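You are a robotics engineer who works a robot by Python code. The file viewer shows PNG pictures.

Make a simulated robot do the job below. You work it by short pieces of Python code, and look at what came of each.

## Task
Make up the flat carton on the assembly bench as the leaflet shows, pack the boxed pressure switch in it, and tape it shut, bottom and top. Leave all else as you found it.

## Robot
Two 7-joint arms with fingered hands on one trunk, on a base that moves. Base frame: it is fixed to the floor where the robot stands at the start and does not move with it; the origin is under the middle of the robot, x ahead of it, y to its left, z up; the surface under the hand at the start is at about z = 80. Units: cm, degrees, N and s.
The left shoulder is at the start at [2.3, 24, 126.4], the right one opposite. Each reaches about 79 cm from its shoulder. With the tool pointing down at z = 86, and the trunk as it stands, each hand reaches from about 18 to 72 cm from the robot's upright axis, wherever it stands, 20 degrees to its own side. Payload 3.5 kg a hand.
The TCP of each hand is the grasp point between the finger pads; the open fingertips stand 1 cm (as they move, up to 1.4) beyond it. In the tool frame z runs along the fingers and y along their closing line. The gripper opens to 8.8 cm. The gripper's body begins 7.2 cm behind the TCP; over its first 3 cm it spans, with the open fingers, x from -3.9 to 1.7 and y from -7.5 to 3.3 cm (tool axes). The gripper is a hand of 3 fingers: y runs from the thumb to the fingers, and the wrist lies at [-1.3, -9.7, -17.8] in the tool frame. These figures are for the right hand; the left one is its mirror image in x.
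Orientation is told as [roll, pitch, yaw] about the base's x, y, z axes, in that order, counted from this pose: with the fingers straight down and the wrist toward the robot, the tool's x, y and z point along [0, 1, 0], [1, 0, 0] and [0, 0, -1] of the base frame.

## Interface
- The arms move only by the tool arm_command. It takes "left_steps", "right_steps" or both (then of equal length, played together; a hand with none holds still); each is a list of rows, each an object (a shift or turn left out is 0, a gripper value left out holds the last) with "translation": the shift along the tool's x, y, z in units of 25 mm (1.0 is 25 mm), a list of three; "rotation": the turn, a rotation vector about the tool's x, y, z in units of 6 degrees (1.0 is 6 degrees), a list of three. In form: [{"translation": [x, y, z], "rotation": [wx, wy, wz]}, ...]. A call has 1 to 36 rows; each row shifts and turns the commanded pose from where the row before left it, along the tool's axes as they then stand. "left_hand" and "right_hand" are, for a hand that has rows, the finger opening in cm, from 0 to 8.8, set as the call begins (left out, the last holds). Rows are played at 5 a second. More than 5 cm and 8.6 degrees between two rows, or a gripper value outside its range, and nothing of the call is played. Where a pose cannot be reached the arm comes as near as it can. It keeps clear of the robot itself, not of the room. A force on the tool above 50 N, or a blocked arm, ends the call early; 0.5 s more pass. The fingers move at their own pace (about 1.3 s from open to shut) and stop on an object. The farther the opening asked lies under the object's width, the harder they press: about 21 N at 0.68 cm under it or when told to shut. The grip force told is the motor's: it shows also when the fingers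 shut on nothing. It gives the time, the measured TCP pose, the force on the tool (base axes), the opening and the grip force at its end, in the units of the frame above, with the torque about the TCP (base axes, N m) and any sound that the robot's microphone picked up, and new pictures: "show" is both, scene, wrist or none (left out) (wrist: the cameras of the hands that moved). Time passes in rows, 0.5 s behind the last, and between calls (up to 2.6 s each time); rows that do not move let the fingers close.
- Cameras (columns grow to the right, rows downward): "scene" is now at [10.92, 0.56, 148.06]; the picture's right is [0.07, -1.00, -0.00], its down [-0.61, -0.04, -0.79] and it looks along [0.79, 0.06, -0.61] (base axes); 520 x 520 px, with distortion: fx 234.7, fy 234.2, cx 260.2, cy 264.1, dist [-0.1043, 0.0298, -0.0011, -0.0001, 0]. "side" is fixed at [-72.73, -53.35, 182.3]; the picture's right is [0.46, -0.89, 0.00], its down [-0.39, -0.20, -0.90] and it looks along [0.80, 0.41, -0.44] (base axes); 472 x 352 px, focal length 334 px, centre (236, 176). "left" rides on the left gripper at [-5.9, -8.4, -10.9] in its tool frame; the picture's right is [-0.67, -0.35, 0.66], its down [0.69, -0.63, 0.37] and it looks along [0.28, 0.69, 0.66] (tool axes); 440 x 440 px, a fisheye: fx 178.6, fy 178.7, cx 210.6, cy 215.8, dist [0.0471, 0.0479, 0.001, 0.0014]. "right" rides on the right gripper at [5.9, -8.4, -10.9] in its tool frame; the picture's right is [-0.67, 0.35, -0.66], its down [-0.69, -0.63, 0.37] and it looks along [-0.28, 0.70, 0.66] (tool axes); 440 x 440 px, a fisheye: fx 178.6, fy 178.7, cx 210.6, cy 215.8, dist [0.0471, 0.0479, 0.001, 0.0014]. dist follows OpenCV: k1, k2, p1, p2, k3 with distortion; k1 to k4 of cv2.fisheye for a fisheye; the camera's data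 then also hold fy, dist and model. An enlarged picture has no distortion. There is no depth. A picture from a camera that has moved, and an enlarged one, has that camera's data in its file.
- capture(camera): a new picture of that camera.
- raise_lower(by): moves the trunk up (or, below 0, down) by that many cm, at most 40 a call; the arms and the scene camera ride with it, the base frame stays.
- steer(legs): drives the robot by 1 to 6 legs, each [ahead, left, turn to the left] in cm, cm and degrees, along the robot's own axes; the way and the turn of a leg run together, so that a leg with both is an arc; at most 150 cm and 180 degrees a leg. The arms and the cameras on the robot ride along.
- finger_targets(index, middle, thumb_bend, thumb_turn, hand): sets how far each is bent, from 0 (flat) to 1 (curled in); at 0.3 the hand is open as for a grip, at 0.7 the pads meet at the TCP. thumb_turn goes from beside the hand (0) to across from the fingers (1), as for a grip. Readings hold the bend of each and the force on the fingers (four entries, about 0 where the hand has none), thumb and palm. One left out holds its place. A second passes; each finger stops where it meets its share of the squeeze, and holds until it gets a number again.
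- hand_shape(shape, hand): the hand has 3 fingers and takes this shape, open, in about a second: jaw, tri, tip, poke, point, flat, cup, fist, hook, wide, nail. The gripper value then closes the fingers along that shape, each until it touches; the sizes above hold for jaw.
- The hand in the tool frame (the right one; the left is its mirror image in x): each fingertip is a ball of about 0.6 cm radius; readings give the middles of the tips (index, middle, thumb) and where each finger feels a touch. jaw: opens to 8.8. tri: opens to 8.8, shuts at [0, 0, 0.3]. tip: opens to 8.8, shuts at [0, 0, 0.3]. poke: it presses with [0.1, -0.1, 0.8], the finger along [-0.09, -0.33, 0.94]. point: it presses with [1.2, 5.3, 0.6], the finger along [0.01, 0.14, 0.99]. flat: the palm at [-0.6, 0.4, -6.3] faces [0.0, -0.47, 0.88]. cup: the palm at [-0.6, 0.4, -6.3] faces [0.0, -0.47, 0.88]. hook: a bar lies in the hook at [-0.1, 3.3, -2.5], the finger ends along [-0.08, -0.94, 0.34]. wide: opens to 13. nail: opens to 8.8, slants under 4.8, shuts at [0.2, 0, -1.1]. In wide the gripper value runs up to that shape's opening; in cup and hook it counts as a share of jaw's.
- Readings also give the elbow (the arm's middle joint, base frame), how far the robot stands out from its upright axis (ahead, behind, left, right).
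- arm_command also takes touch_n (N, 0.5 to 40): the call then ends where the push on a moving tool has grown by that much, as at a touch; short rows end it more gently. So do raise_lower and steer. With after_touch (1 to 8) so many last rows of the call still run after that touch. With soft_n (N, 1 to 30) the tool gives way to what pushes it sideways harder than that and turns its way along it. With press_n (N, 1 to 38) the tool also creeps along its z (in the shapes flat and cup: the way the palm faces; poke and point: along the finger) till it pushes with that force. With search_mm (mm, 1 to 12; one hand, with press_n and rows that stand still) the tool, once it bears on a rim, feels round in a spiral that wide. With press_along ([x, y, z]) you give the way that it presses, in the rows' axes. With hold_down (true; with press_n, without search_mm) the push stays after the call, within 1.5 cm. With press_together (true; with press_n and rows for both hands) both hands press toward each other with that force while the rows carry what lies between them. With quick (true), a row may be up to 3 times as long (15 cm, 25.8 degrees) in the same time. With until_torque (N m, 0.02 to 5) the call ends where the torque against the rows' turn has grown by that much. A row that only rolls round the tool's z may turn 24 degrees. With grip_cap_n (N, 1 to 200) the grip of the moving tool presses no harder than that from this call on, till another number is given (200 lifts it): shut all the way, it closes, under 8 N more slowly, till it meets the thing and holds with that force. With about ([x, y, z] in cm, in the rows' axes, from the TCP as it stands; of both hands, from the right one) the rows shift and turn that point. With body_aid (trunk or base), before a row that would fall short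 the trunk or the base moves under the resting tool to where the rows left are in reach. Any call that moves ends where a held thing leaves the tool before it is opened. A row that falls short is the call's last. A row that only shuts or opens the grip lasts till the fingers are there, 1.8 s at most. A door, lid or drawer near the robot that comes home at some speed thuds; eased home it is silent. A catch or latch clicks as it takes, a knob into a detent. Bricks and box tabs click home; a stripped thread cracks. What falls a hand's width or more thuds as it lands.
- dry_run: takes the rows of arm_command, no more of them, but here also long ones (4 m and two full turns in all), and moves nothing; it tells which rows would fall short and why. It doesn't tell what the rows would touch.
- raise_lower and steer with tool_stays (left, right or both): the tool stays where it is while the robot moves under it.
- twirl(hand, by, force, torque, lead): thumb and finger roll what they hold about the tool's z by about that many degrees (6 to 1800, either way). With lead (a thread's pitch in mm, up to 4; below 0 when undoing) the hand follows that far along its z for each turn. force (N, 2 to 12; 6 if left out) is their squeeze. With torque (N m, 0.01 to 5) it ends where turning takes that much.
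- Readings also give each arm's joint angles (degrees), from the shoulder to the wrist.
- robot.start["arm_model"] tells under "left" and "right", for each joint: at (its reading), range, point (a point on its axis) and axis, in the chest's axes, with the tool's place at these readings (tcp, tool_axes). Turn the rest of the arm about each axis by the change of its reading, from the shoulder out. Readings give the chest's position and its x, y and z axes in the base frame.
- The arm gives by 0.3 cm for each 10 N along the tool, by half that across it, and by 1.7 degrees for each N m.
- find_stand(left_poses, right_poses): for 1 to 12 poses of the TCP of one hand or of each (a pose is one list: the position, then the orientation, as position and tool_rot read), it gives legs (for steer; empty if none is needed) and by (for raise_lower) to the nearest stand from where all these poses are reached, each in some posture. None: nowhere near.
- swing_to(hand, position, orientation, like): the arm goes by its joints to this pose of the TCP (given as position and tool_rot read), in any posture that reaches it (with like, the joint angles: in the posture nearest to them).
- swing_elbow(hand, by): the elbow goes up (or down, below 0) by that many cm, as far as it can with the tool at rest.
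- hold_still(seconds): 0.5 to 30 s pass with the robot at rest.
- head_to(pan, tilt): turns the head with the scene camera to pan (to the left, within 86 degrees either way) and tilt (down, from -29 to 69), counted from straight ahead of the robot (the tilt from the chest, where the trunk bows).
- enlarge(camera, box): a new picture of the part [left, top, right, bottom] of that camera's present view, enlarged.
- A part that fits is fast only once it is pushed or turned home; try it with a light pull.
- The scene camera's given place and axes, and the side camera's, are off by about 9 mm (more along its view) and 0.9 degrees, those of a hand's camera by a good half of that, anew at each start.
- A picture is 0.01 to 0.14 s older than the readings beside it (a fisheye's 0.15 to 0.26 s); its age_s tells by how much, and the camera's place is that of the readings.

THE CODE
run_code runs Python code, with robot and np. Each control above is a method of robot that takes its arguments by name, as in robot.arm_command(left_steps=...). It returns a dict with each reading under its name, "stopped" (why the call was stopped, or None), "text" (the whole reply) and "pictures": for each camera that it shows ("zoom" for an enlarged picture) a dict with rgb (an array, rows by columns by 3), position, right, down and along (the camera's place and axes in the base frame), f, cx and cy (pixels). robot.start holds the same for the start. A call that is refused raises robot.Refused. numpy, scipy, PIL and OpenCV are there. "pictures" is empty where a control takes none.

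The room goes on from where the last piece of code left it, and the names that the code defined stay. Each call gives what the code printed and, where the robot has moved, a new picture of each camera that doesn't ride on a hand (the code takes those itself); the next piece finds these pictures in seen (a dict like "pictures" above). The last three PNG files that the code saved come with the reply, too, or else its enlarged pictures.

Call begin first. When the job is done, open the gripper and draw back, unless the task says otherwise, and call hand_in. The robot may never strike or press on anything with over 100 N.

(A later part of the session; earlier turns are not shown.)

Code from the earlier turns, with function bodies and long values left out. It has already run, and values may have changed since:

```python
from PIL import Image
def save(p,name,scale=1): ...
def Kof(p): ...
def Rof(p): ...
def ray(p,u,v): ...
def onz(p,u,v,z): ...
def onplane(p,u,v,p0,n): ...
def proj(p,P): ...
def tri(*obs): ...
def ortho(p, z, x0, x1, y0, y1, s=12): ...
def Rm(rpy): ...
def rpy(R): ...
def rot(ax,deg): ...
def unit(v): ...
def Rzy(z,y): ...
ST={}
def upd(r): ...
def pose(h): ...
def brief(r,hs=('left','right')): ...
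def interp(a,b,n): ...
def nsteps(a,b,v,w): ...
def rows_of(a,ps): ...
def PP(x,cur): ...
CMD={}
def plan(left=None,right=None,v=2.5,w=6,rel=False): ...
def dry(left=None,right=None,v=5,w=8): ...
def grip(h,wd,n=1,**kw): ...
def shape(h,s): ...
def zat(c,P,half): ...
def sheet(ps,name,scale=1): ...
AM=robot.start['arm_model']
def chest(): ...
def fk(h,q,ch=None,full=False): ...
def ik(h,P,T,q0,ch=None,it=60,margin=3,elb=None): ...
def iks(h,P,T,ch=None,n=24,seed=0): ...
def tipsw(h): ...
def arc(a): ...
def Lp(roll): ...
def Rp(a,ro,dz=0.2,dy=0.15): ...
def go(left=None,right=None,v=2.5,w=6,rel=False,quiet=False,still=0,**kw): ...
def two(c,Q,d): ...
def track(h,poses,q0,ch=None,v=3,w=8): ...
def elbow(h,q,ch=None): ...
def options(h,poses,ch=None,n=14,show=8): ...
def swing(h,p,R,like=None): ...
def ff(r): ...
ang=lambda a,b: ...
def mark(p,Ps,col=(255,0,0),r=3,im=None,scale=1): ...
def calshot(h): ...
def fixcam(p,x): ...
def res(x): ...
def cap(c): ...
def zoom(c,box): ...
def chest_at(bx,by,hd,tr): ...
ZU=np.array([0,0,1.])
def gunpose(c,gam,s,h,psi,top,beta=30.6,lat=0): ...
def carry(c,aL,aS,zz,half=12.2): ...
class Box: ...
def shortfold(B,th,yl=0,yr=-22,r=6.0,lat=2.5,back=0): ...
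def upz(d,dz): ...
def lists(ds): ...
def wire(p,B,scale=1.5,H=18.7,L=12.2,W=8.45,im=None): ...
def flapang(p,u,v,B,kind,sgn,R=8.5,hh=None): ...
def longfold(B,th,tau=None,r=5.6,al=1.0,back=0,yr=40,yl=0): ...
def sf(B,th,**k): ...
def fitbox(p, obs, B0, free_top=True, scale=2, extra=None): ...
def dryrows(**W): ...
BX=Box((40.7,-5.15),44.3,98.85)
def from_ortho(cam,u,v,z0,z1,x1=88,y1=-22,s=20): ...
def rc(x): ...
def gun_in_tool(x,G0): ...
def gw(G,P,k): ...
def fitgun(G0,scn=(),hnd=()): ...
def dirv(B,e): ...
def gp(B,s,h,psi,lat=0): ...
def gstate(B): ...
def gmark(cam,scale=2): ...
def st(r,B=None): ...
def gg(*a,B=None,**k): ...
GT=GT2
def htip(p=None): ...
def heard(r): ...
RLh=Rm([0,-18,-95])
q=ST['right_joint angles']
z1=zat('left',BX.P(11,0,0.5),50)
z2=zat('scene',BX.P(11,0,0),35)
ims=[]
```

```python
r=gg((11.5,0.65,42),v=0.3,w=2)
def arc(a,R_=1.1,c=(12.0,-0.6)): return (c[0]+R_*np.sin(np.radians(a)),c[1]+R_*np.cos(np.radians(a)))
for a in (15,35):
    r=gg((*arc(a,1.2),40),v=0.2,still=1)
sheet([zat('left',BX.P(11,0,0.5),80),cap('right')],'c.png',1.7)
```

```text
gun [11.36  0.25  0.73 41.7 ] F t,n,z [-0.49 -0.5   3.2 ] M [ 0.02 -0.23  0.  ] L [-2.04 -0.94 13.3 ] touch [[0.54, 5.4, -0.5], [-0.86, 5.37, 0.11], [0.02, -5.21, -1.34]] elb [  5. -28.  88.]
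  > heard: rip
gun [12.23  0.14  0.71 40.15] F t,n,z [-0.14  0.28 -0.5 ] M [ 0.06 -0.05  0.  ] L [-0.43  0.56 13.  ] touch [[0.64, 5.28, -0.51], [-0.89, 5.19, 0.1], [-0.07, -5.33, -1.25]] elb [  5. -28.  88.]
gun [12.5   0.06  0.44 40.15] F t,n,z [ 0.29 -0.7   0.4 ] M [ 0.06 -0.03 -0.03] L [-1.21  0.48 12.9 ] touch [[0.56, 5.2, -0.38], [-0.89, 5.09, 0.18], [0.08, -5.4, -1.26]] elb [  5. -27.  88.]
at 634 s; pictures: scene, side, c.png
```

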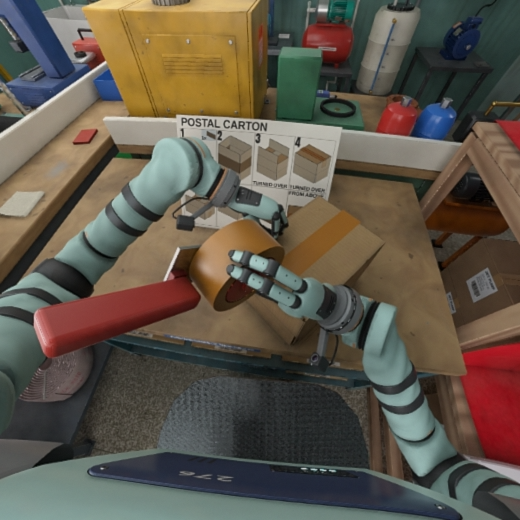

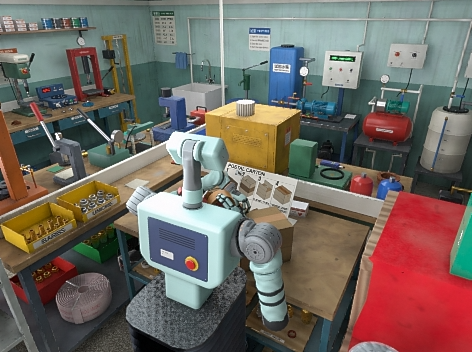

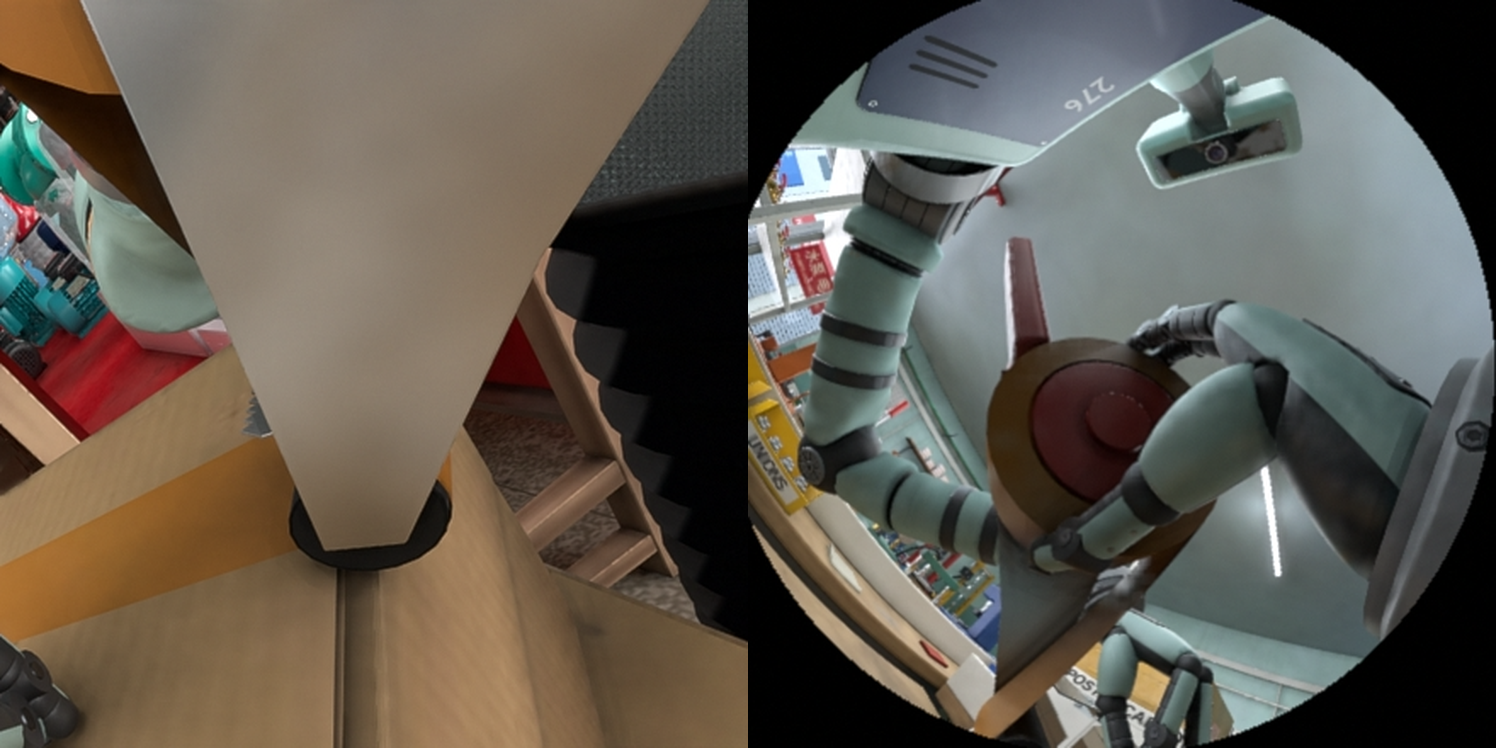

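```python
def pm(ds,dh,ang,N=4,n=None,dpsi=0,dl=0,B=None,v=0.15,**kw):
    # move roller by (ds,dh) while pressing toward direction: ang=0 down, +90 toward -t (near wall), -90 toward +t (far wall)
    B=B or BX; p,R=pose('right'); d=-np.sin(np.radians(ang))*B.t-np.cos(np.radians(ang))*ZU
    n=n or max(3,int(np.ceil(np.hypot(ds,dh)/v)))
    tr=R.T@(ds*B.t+dh*ZU+dl*B.n)/n/2.5
    rows=[{'translation':[float(x) for x in tr]} for _ in range(n)]
    r=upd(robot.arm_command(right_steps=rows,press_n=N,press_along=[float(x) for x in R.T@d],**kw)); CMD.pop('right',None); st(r,B); return r
r=pm(0,0,30,4,n=8)
print([l for l in r['text'].split('\n') if 'press' in l or 'mean' in l])
sheet([zat('left',BX.P(11,0,0.5),80),cap('right')],'c.png',1.7)
```

```text
gun [12.53  0.15  0.32 40.06] F t,n,z [ 0.71 -0.42  3.8 ] M [ 0.07 -0.1   0.  ] L [-2.19 -0.24 13.7 ] touch [[0.41, 5.26, -0.52], [-0.91, 5.18, 0.18], [0.05, -5.3, -1.26]] elb [  5. -27.  88.]
['left_mean force: [1.12, -1.23, 12.86]', 'right_mean force: [-1.02, 0.79, -1.25]']
at 636 s; pictures: scene, side, c.png
```

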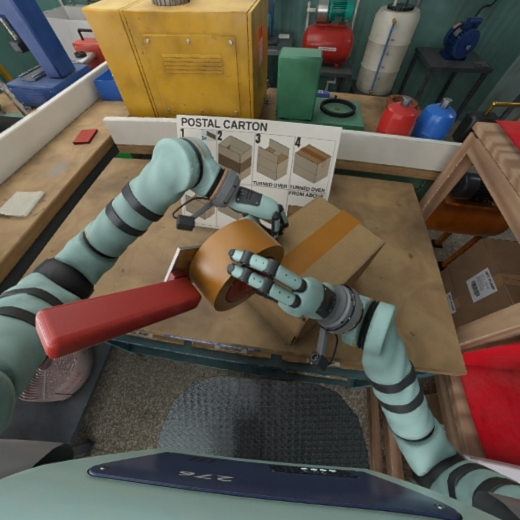

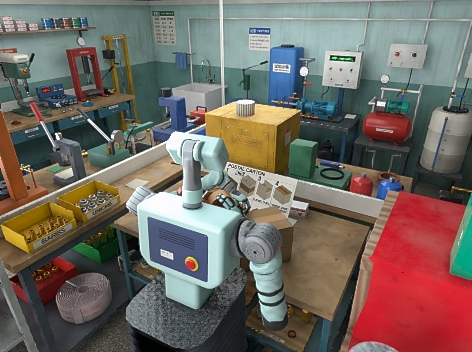

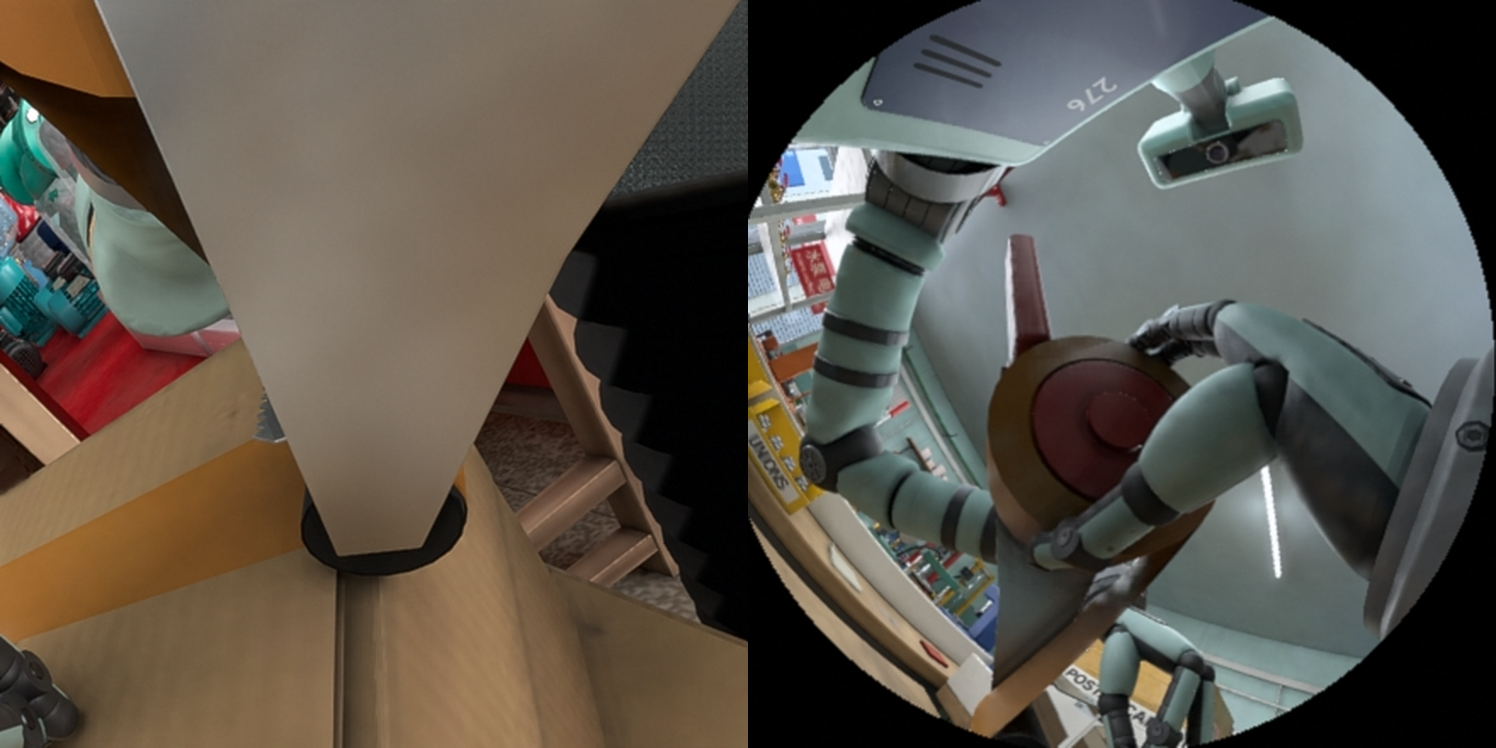

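```python
def tang(L,ang,**k): return pm(L*np.cos(np.radians(ang)),-L*np.sin(np.radians(ang)),ang,**k)
r=tang(0.6,45,N=3.5); print(r['right_mean force'] if 'right_mean force' in r else '')
r=tang(0.6,65,N=3)
r=tang(0.6,85,N=3)
sheet([zat('left',BX.P(11,0,0.5),80),cap('right')],'c.png',1.7)
```

```text
gun [13.03  0.07 -0.17 40.26] F t,n,z [0.49 0.22 0.7 ] M [ 0.09  0.01 -0.02] L [-1.34 -0.51 12.8 ] touch [[0.48, 5.11, -0.38], [-0.9, 5.05, 0.21], [0.11, -5.29, -1.31]] elb [  4. -27.  88.]

gun [13.13  0.19 -0.66 40.21] F t,n,z [ 0.71 -0.13  0.2 ] M [0.05 0.06 0.04] L [-1.98 -0.17 12.8 ] touch [[0.62, 5.22, -0.36], [-0.92, 5.14, 0.14], [-0.03, -5.33, -1.22]] elb [  4. -27.  88.]
gun [13.16  0.19 -1.18 40.48] F t,n,z [0.21 0.21 0.  ] M [0.08 0.09 0.02] L [-0.99 -0.01 13.2 ] touch [[0.6, 5.13, -0.43], [-0.89, 5.09, 0.17], [-0.01, -5.44, -1.19]] elb [  3. -27.  88.]
at 639 s; pictures: scene, side, c.png
```

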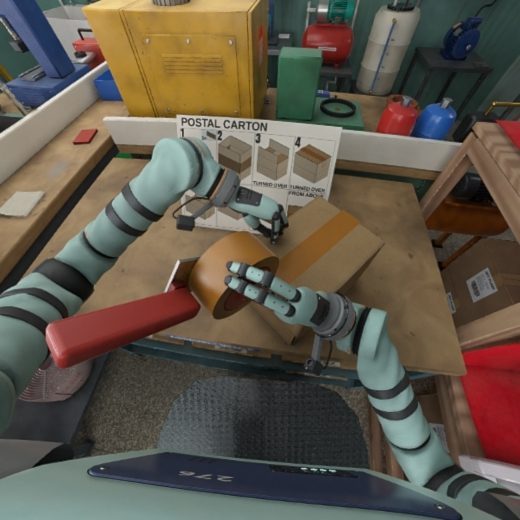

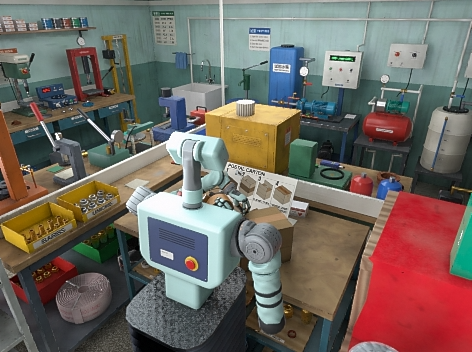

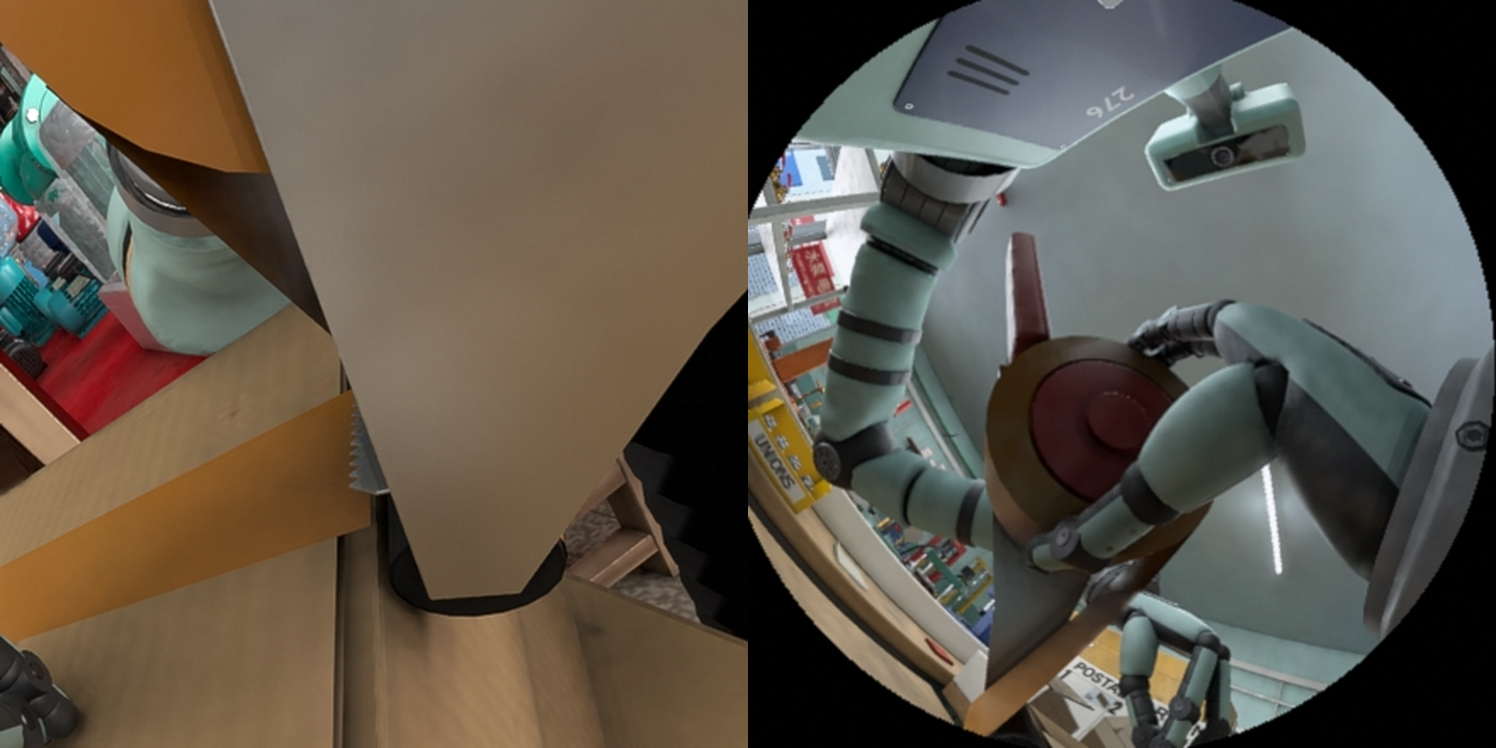

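```python
CMD.clear()
r=gg((12.9,-1.3,38),v=0.1,still=3); print(r['right_mean force'])
r=gg((12.65,-1.6,38),v=0.1,still=3); print(r['right_mean force'])
sheet([zat('left',BX.P(11,0,0.5),80),cap('right')],'c.png',1.7)
```

```text
gun [12.8  -0.05 -1.36 37.96] F t,n,z [ 1.71 -0.97  0.5 ] M [0.1  0.25 0.04] L [-2.39 -1.02 14.2 ] touch [[0.67, 5.19, -0.34], [-0.82, 5.06, 0.15], [0.1, -5.4, -1.24]] elb [  3. -27.  88.]
[-1.7, 1.53, -4.44]
gun [12.65  0.08 -1.81 38.26] F t,n,z [ 3.75 -0.45 -0.8 ] M [0.09 0.34 0.02] L [-2.26 -0.17 13.4 ] touch [[0.67, 5.24, -0.49], [-0.92, 5.15, 0.2], [0.12, -5.42, -1.14]] elb [  3. -27.  88.]
  > heard: rip
[-2.88, 2.73, -3.67]
at 642 s; pictures: scene, side, c.png
```

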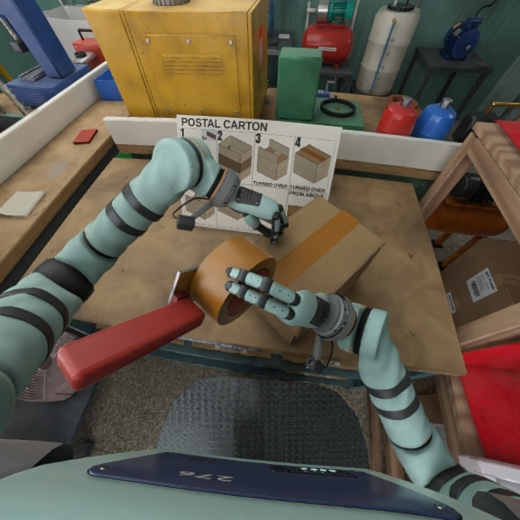

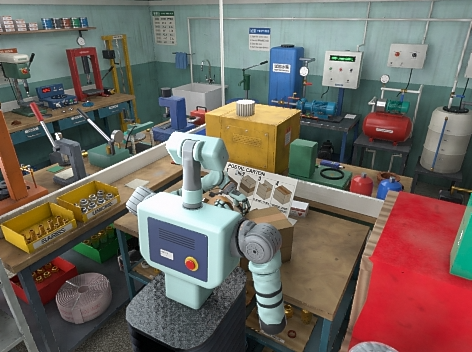

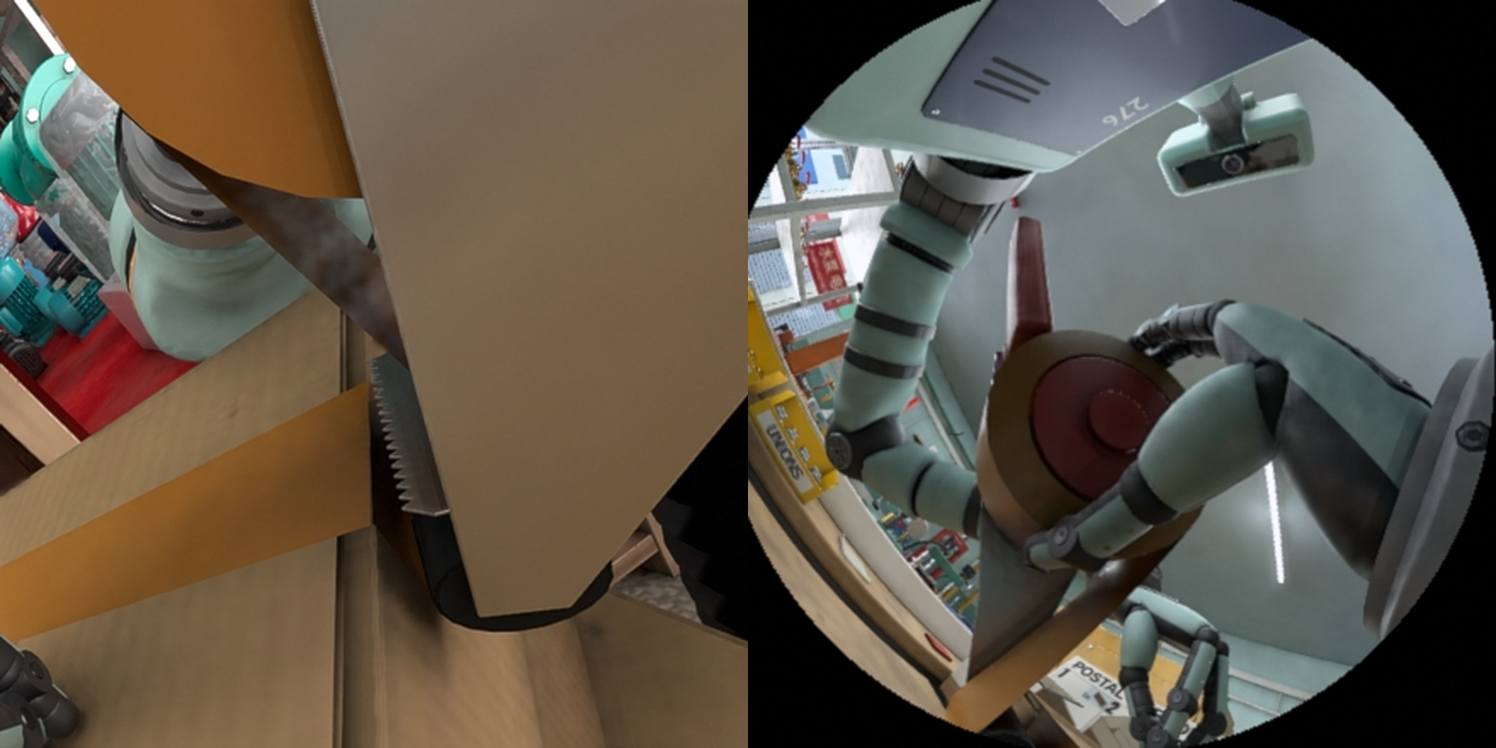

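```python
r=gg((12.65,-2.6,38),v=0.2,still=3); print(r['right_mean force'])
r=gg((12.65,-3.4,38),v=0.2,still=3); print(r['right_mean force'])
sheet([zat('left',BX.P(11,0,-0.5),80),cap('right')],'c.png',1.7)
sheet([zat('scene',BX.P(11,-5,0),70)],'b.png',1.7)
```

```text
gun [12.59  0.02 -2.73 38.29] F t,n,z [ 3.18  0.11 -0.4 ] M [0.08 0.34 0.03] L [-2.67 -1.45 13.2 ] touch [[0.63, 5.34, -0.48], [-0.81, 5.23, 0.2], [0.1, -5.26, -1.29]] elb [  3. -27.  88.]
[-3.04, 2.71, -3.9]
gun [12.73  0.09 -3.47 38.2 ] F t,n,z [4.09 0.62 0.7 ] M [0.06 0.38 0.05] L [-1.61 -0.94 13.6 ] touch [[0.64, 5.34, -0.51], [-0.87, 5.24, 0.22], [0.08, -5.3, -1.1]] elb [  3. -27.  88.]
  > heard: rip
[-2.73, 2.48, -3.7]
at 645 s; pictures: scene, side, c.png, b.png
```

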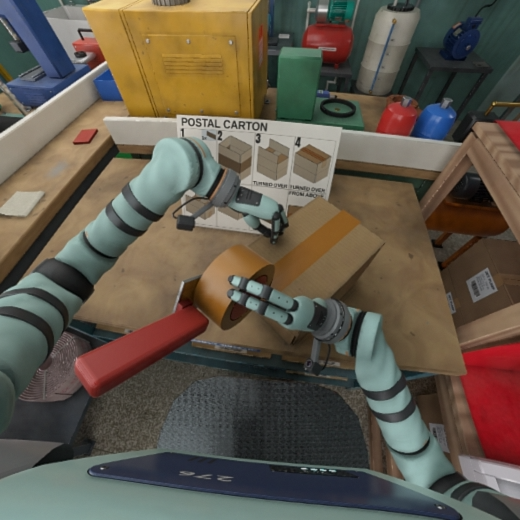

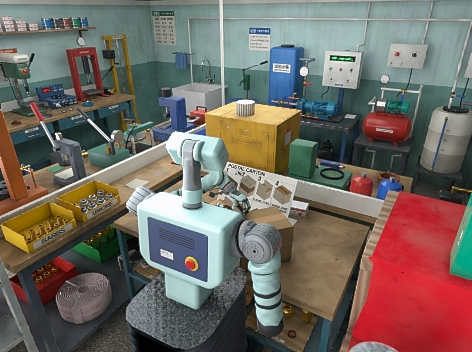

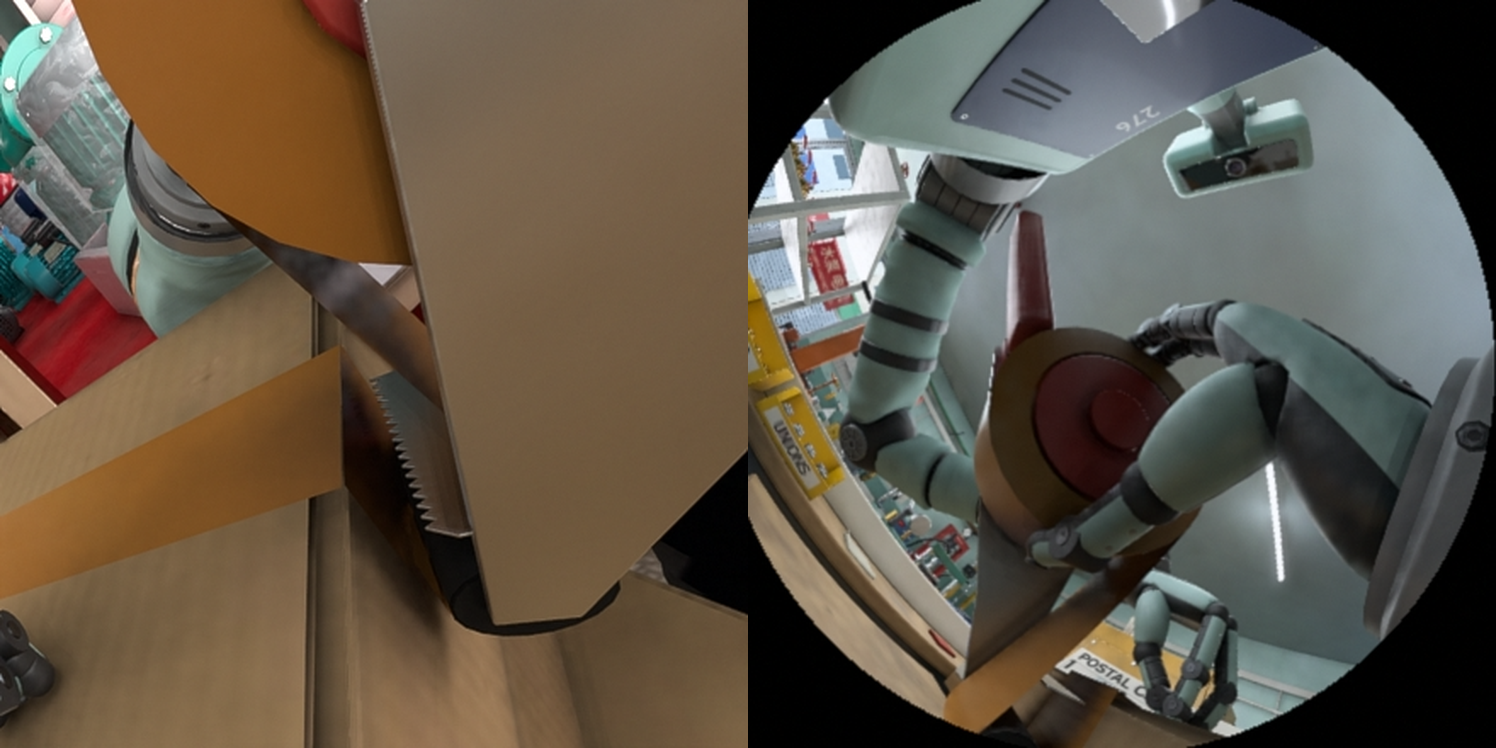

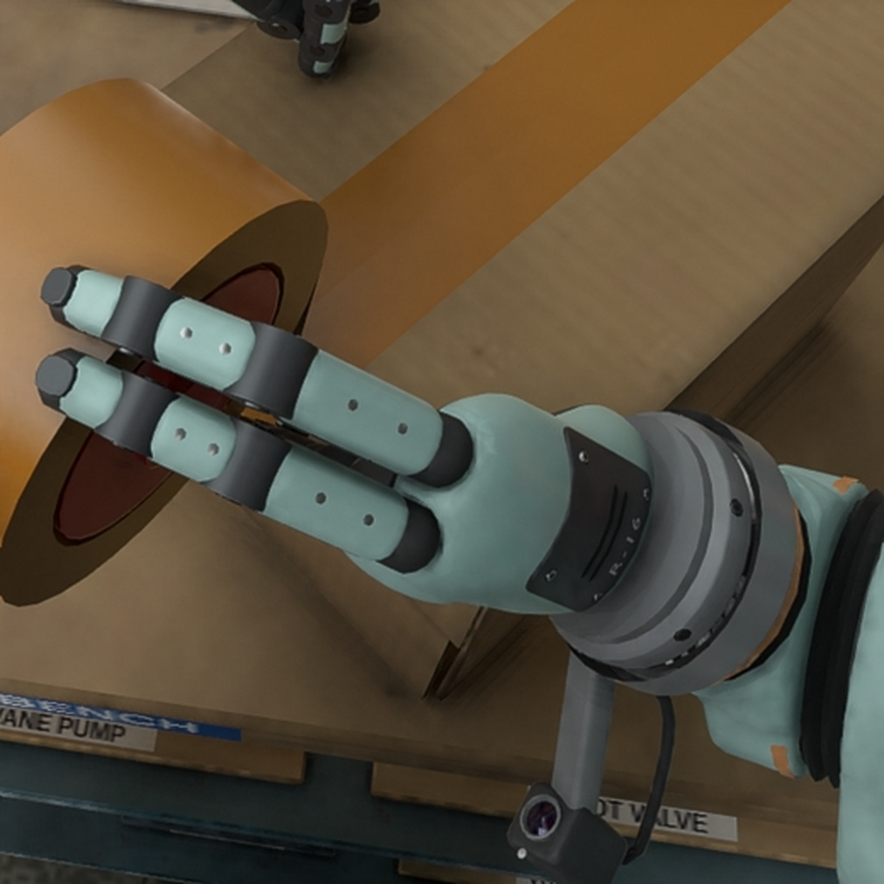

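```python
for h_ in (-4.2,-4.9,-5.5):
    r=gg((12.65,h_,37),v=0.15,still=2,touch_n=4)
    if r['bad']: break
sheet([zat('left',BX.P(11,0,-1.5),80),cap('right')],'c.png',1.7)
```

```text
gun [12.74  0.17 -4.31 37.47] F t,n,z [ 4.25 -0.66  1.6 ] M [0.05 0.41 0.06] L [-2.61 -0.67 12.6 ] touch [[0.67, 5.34, -0.51], [-0.96, 5.21, 0.24], [0.15, -5.33, -1.31]] elb [  2. -27.  89.]
  > heard: rip
gun [12.73 -0.01 -4.91 37.28] F t,n,z [ 5.1 -0.5 -0.2] M [0.08 0.33 0.04] L [-2.47 -0.53 12.3 ] touch [[0.7, 5.32, -0.6], [-0.81, 5.2, 0.21], [0.08, -5.32, -1.25]] elb [  2. -27.  88.]
gun [12.67  0.12 -5.13 36.88] F t,n,z [ 1.91  0.09 -1.  ] M [0.05 0.13 0.01] L [-1.64  0.9   2.9 ] touch [[0.6, 5.3, -0.55], [-0.82, 5.18, 0.17], [0.09, -5.25, -1.28]] elb [  2. -27.  88.]
   STOP stopped in row 4 (right hand): the force on the tool changed by as much as was asked; the commanded pose now l
at 650 s; pictures: scene, side, c.png
```

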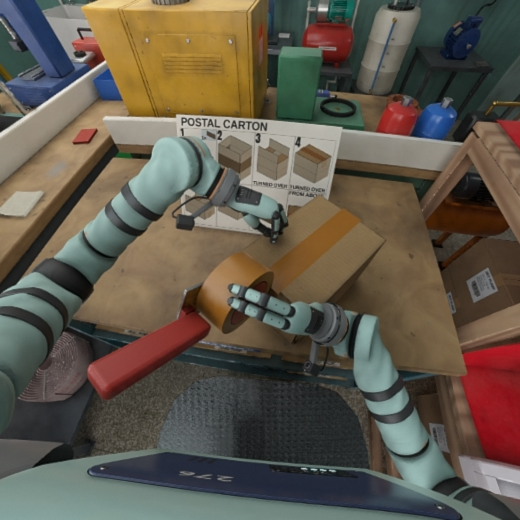

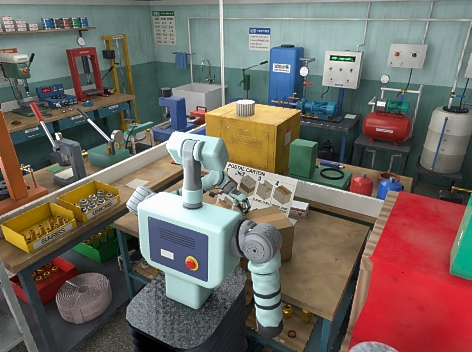

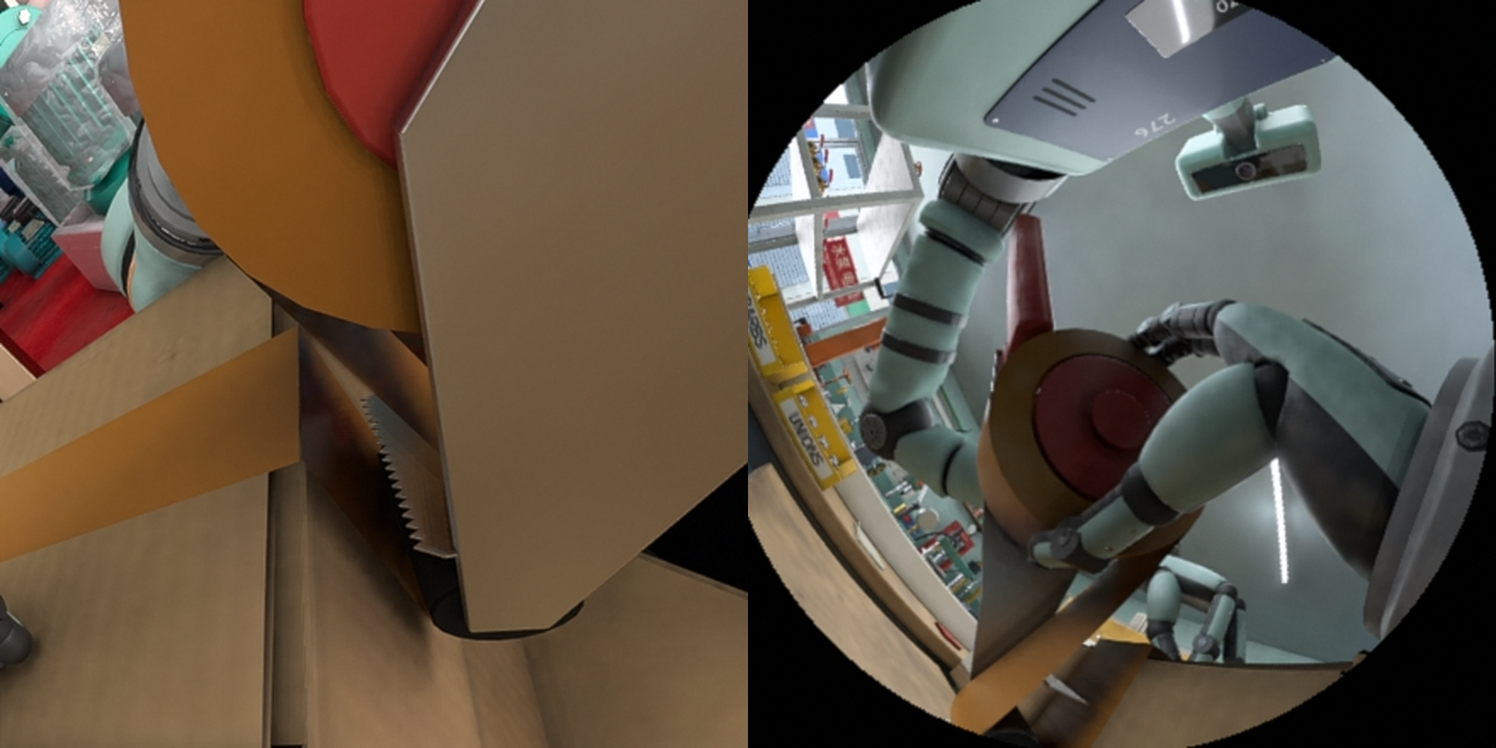

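```python
def gp(B,s,h,psi,chi=0,lat=0):
    R=rot(B.t,chi)@np.array([dirv(B,psi),dirv(B,psi+90),B.n]).T@GT[1].T
    return B.P(s,lat,h)-R@GT[0],R
CMD.clear()
pl,Rl=pose('left'); print(BX.loc(pl))
r=go(left=[(pl+[0,0,-0.4],Rl)],v=0.2,still=2)
r=gg((12.7,-5.1,37,8),v=0.15,w=1,still=2)
r=gg((12.7,-5.1,43,12),v=0.15,w=1,still=2)
sheet([zat('left',BX.P(11,0,-1.5),80),cap('right')],'c.png',1.7)
```

```text
[4.42 6.66 0.89]
L [42.07  2.57 99.69] [  0.1 -18.6 -95.2] F [ 1.  -1.5 10.6] M [ 0.   -0.06 -0.01] w 0.01 g 21.1 elb [ 28.  38. 102.]
  > left_touch: [-, [0.71, -0.09, 0.43], -]
  > right_touch: [[0.61, 5.2, -0.51], [-0.95, 5.12, 0.13], [-0.02, -5.42, -1.24]]
gun [12.61  0.04 -4.98 36.13] F t,n,z [-0.22  0.49  0.8 ] M [ 0.08 -0.02 -0.02] L [-1.84 -0.02 11.3 ] touch [[0.56, 5.15, -0.49], [-0.9, 5.15, 0.28], [-0.02, -5.37, -1.14]] elb [  4. -29.  89.]
gun [12.67  0.03 -5.07 42.04] F t,n,z [ 0.5  -0.21  1.2 ] M [ 0.05 -0.05  0.02] L [-0.57  0.56 11.  ] touch [[0.65, 5.2, -0.49], [-0.85, 5.11, 0.19], [-0.04, -5.45, -1.18]] elb [  5. -29.  89.]
at 657 s; pictures: scene, side, c.png
```

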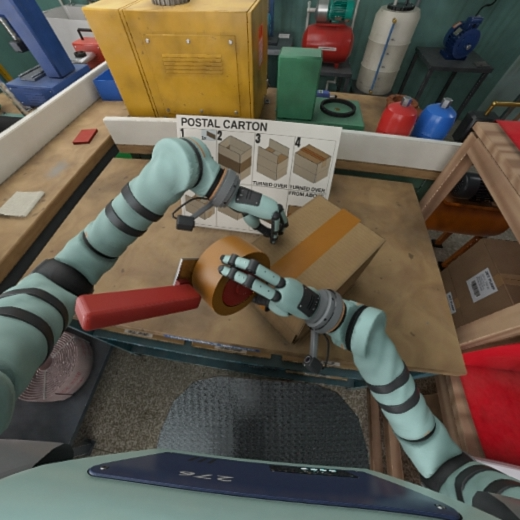

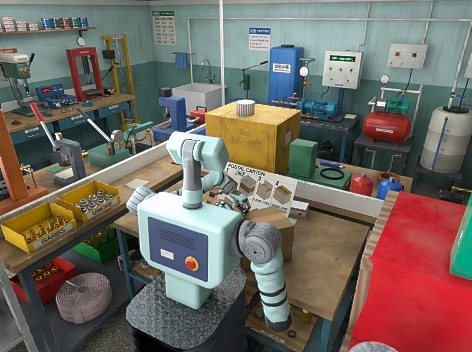

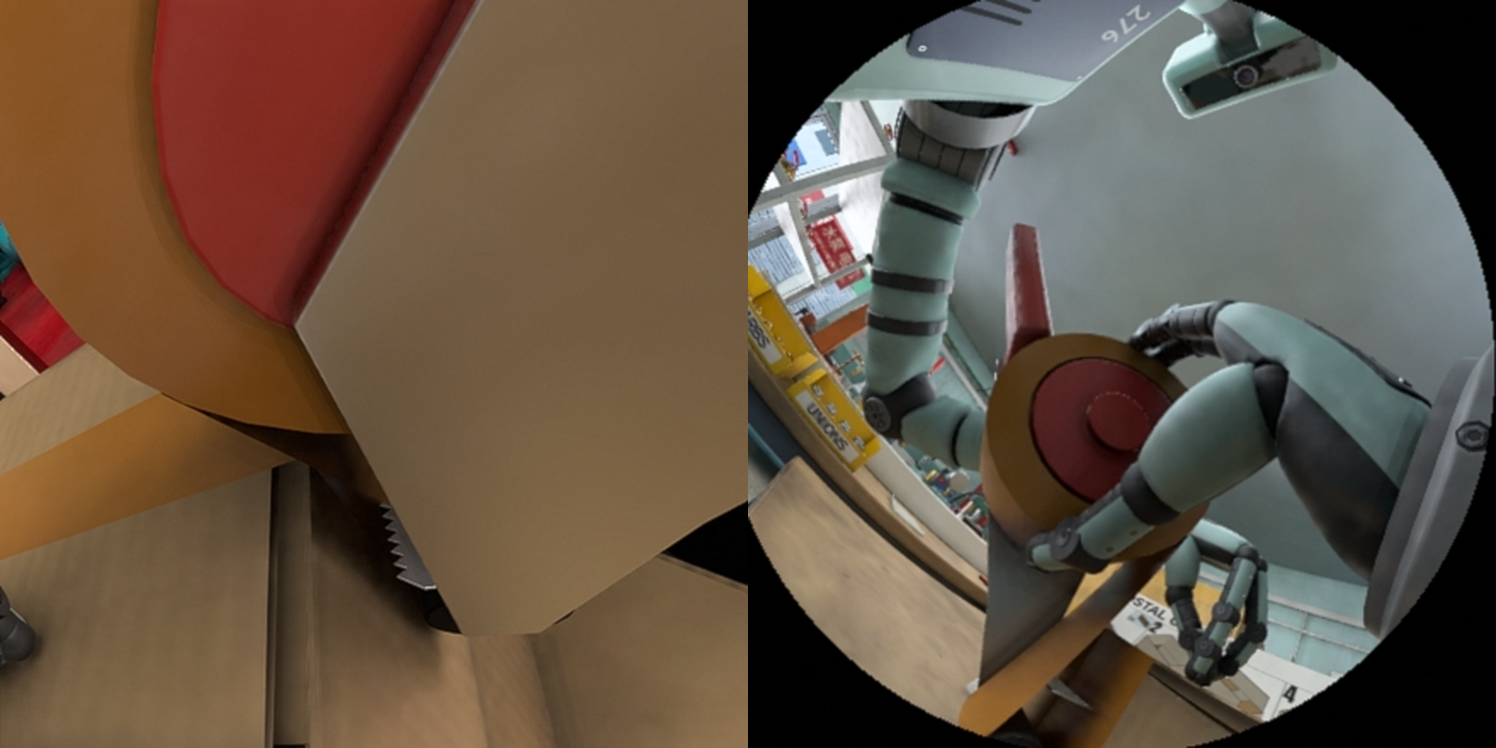

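```python
for s_,psi in ((12.4,46),(12.4,50),(12.4,54),(12.45,58)):
    r=gg((s_,-5.1,psi,12),v=0.15,w=1,still=2)
    F=np.array(r['right_force'])
    if 'snap' in heard(r) or F@BX.t>5: break
sheet([zat('left',BX.P(11,0,-1.5),80),cap('right')],'c.png',1.7)
```

```text
gun [12.44  0.06 -5.08 45.2 ] F t,n,z [ 2.28 -1.1  -0.5 ] M [ 0.08  0.21 -0.04] L [-1.14  0.41 10.7 ] touch [[0.69, 5.19, -0.5], [-0.96, 4.99, 0.18], [0.11, -5.47, -1.15]] elb [  4. -28.  88.]
gun [12.58  0.04 -4.99 49.61] F t,n,z [4.37 0.9  0.1 ] M [ 0.02  0.33 -0.05] L [-2.47 -0.67  9.9 ] touch [[0.58, 5.24, -0.3], [-0.92, 5.12, 0.32], [0.09, -5.46, -1.27]] elb [  3. -28.  88.]
  > heard: snap
at 661 s; pictures: scene, side, c.png
```

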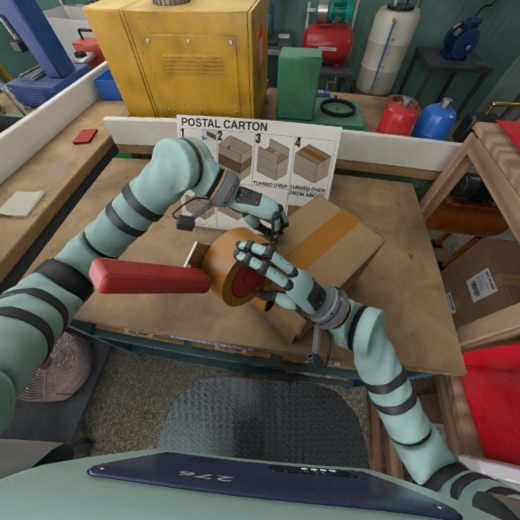

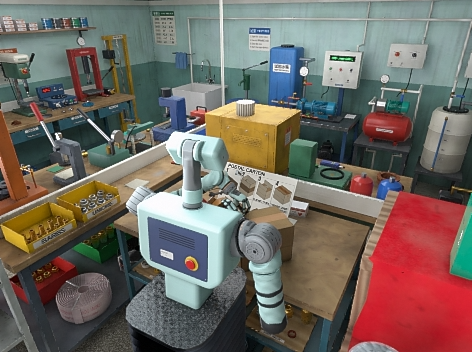

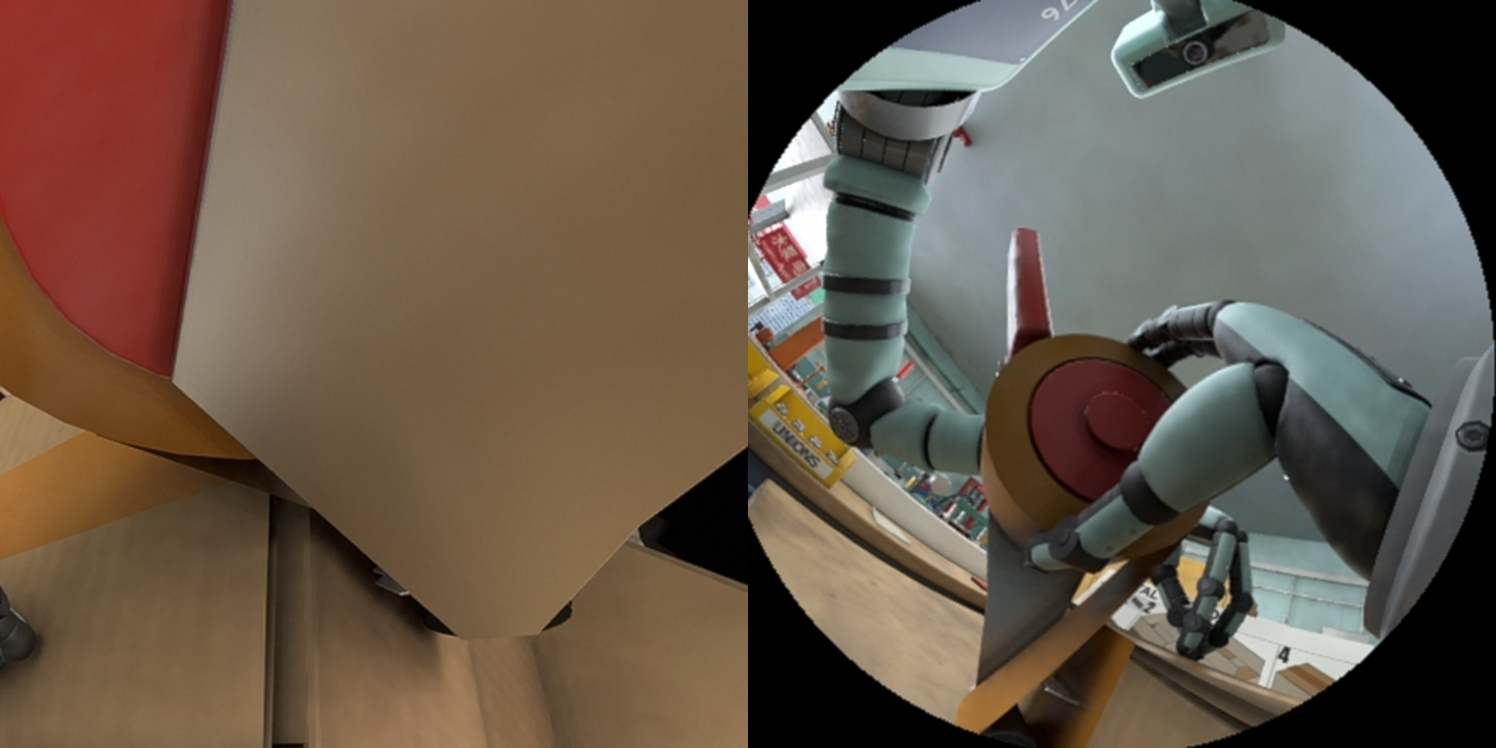

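```python
r=gg((15,-4.5,50,12),v=0.4,w=2)
r=gg((17,2,55,6),(16,9,58,0),v=1,w=2)
sheet([zat('left',BX.P(11,0,-1.5),60),zat('scene',BX.P(12,0,-3),40)],'c.png',1.7)
```

```text
gun [14.94  0.05 -4.49 48.9 ] F t,n,z [-1.19 -1.36  0.9 ] M [ 0.06 -0.08 -0.01] L [-1.35  0.76 10.9 ] touch [[0.47, 5.19, -0.43], [-0.92, 5.12, 0.17], [-0.01, -5.45, -1.25]] elb [  3. -27.  88.]
gun [16.09  0.17  8.97 57.54] F t,n,z [ 0.22 -0.49  0.  ] M [ 0.06  0.   -0.02] L [-0.84 -0.43 10.7 ] touch [[0.67, 5.19, -0.29], [-0.83, 5.15, 0.2], [-0.03, -5.34, -1.26]] elb [ 10. -27.  89.]
at 666 s; pictures: scene, side, c.png
```

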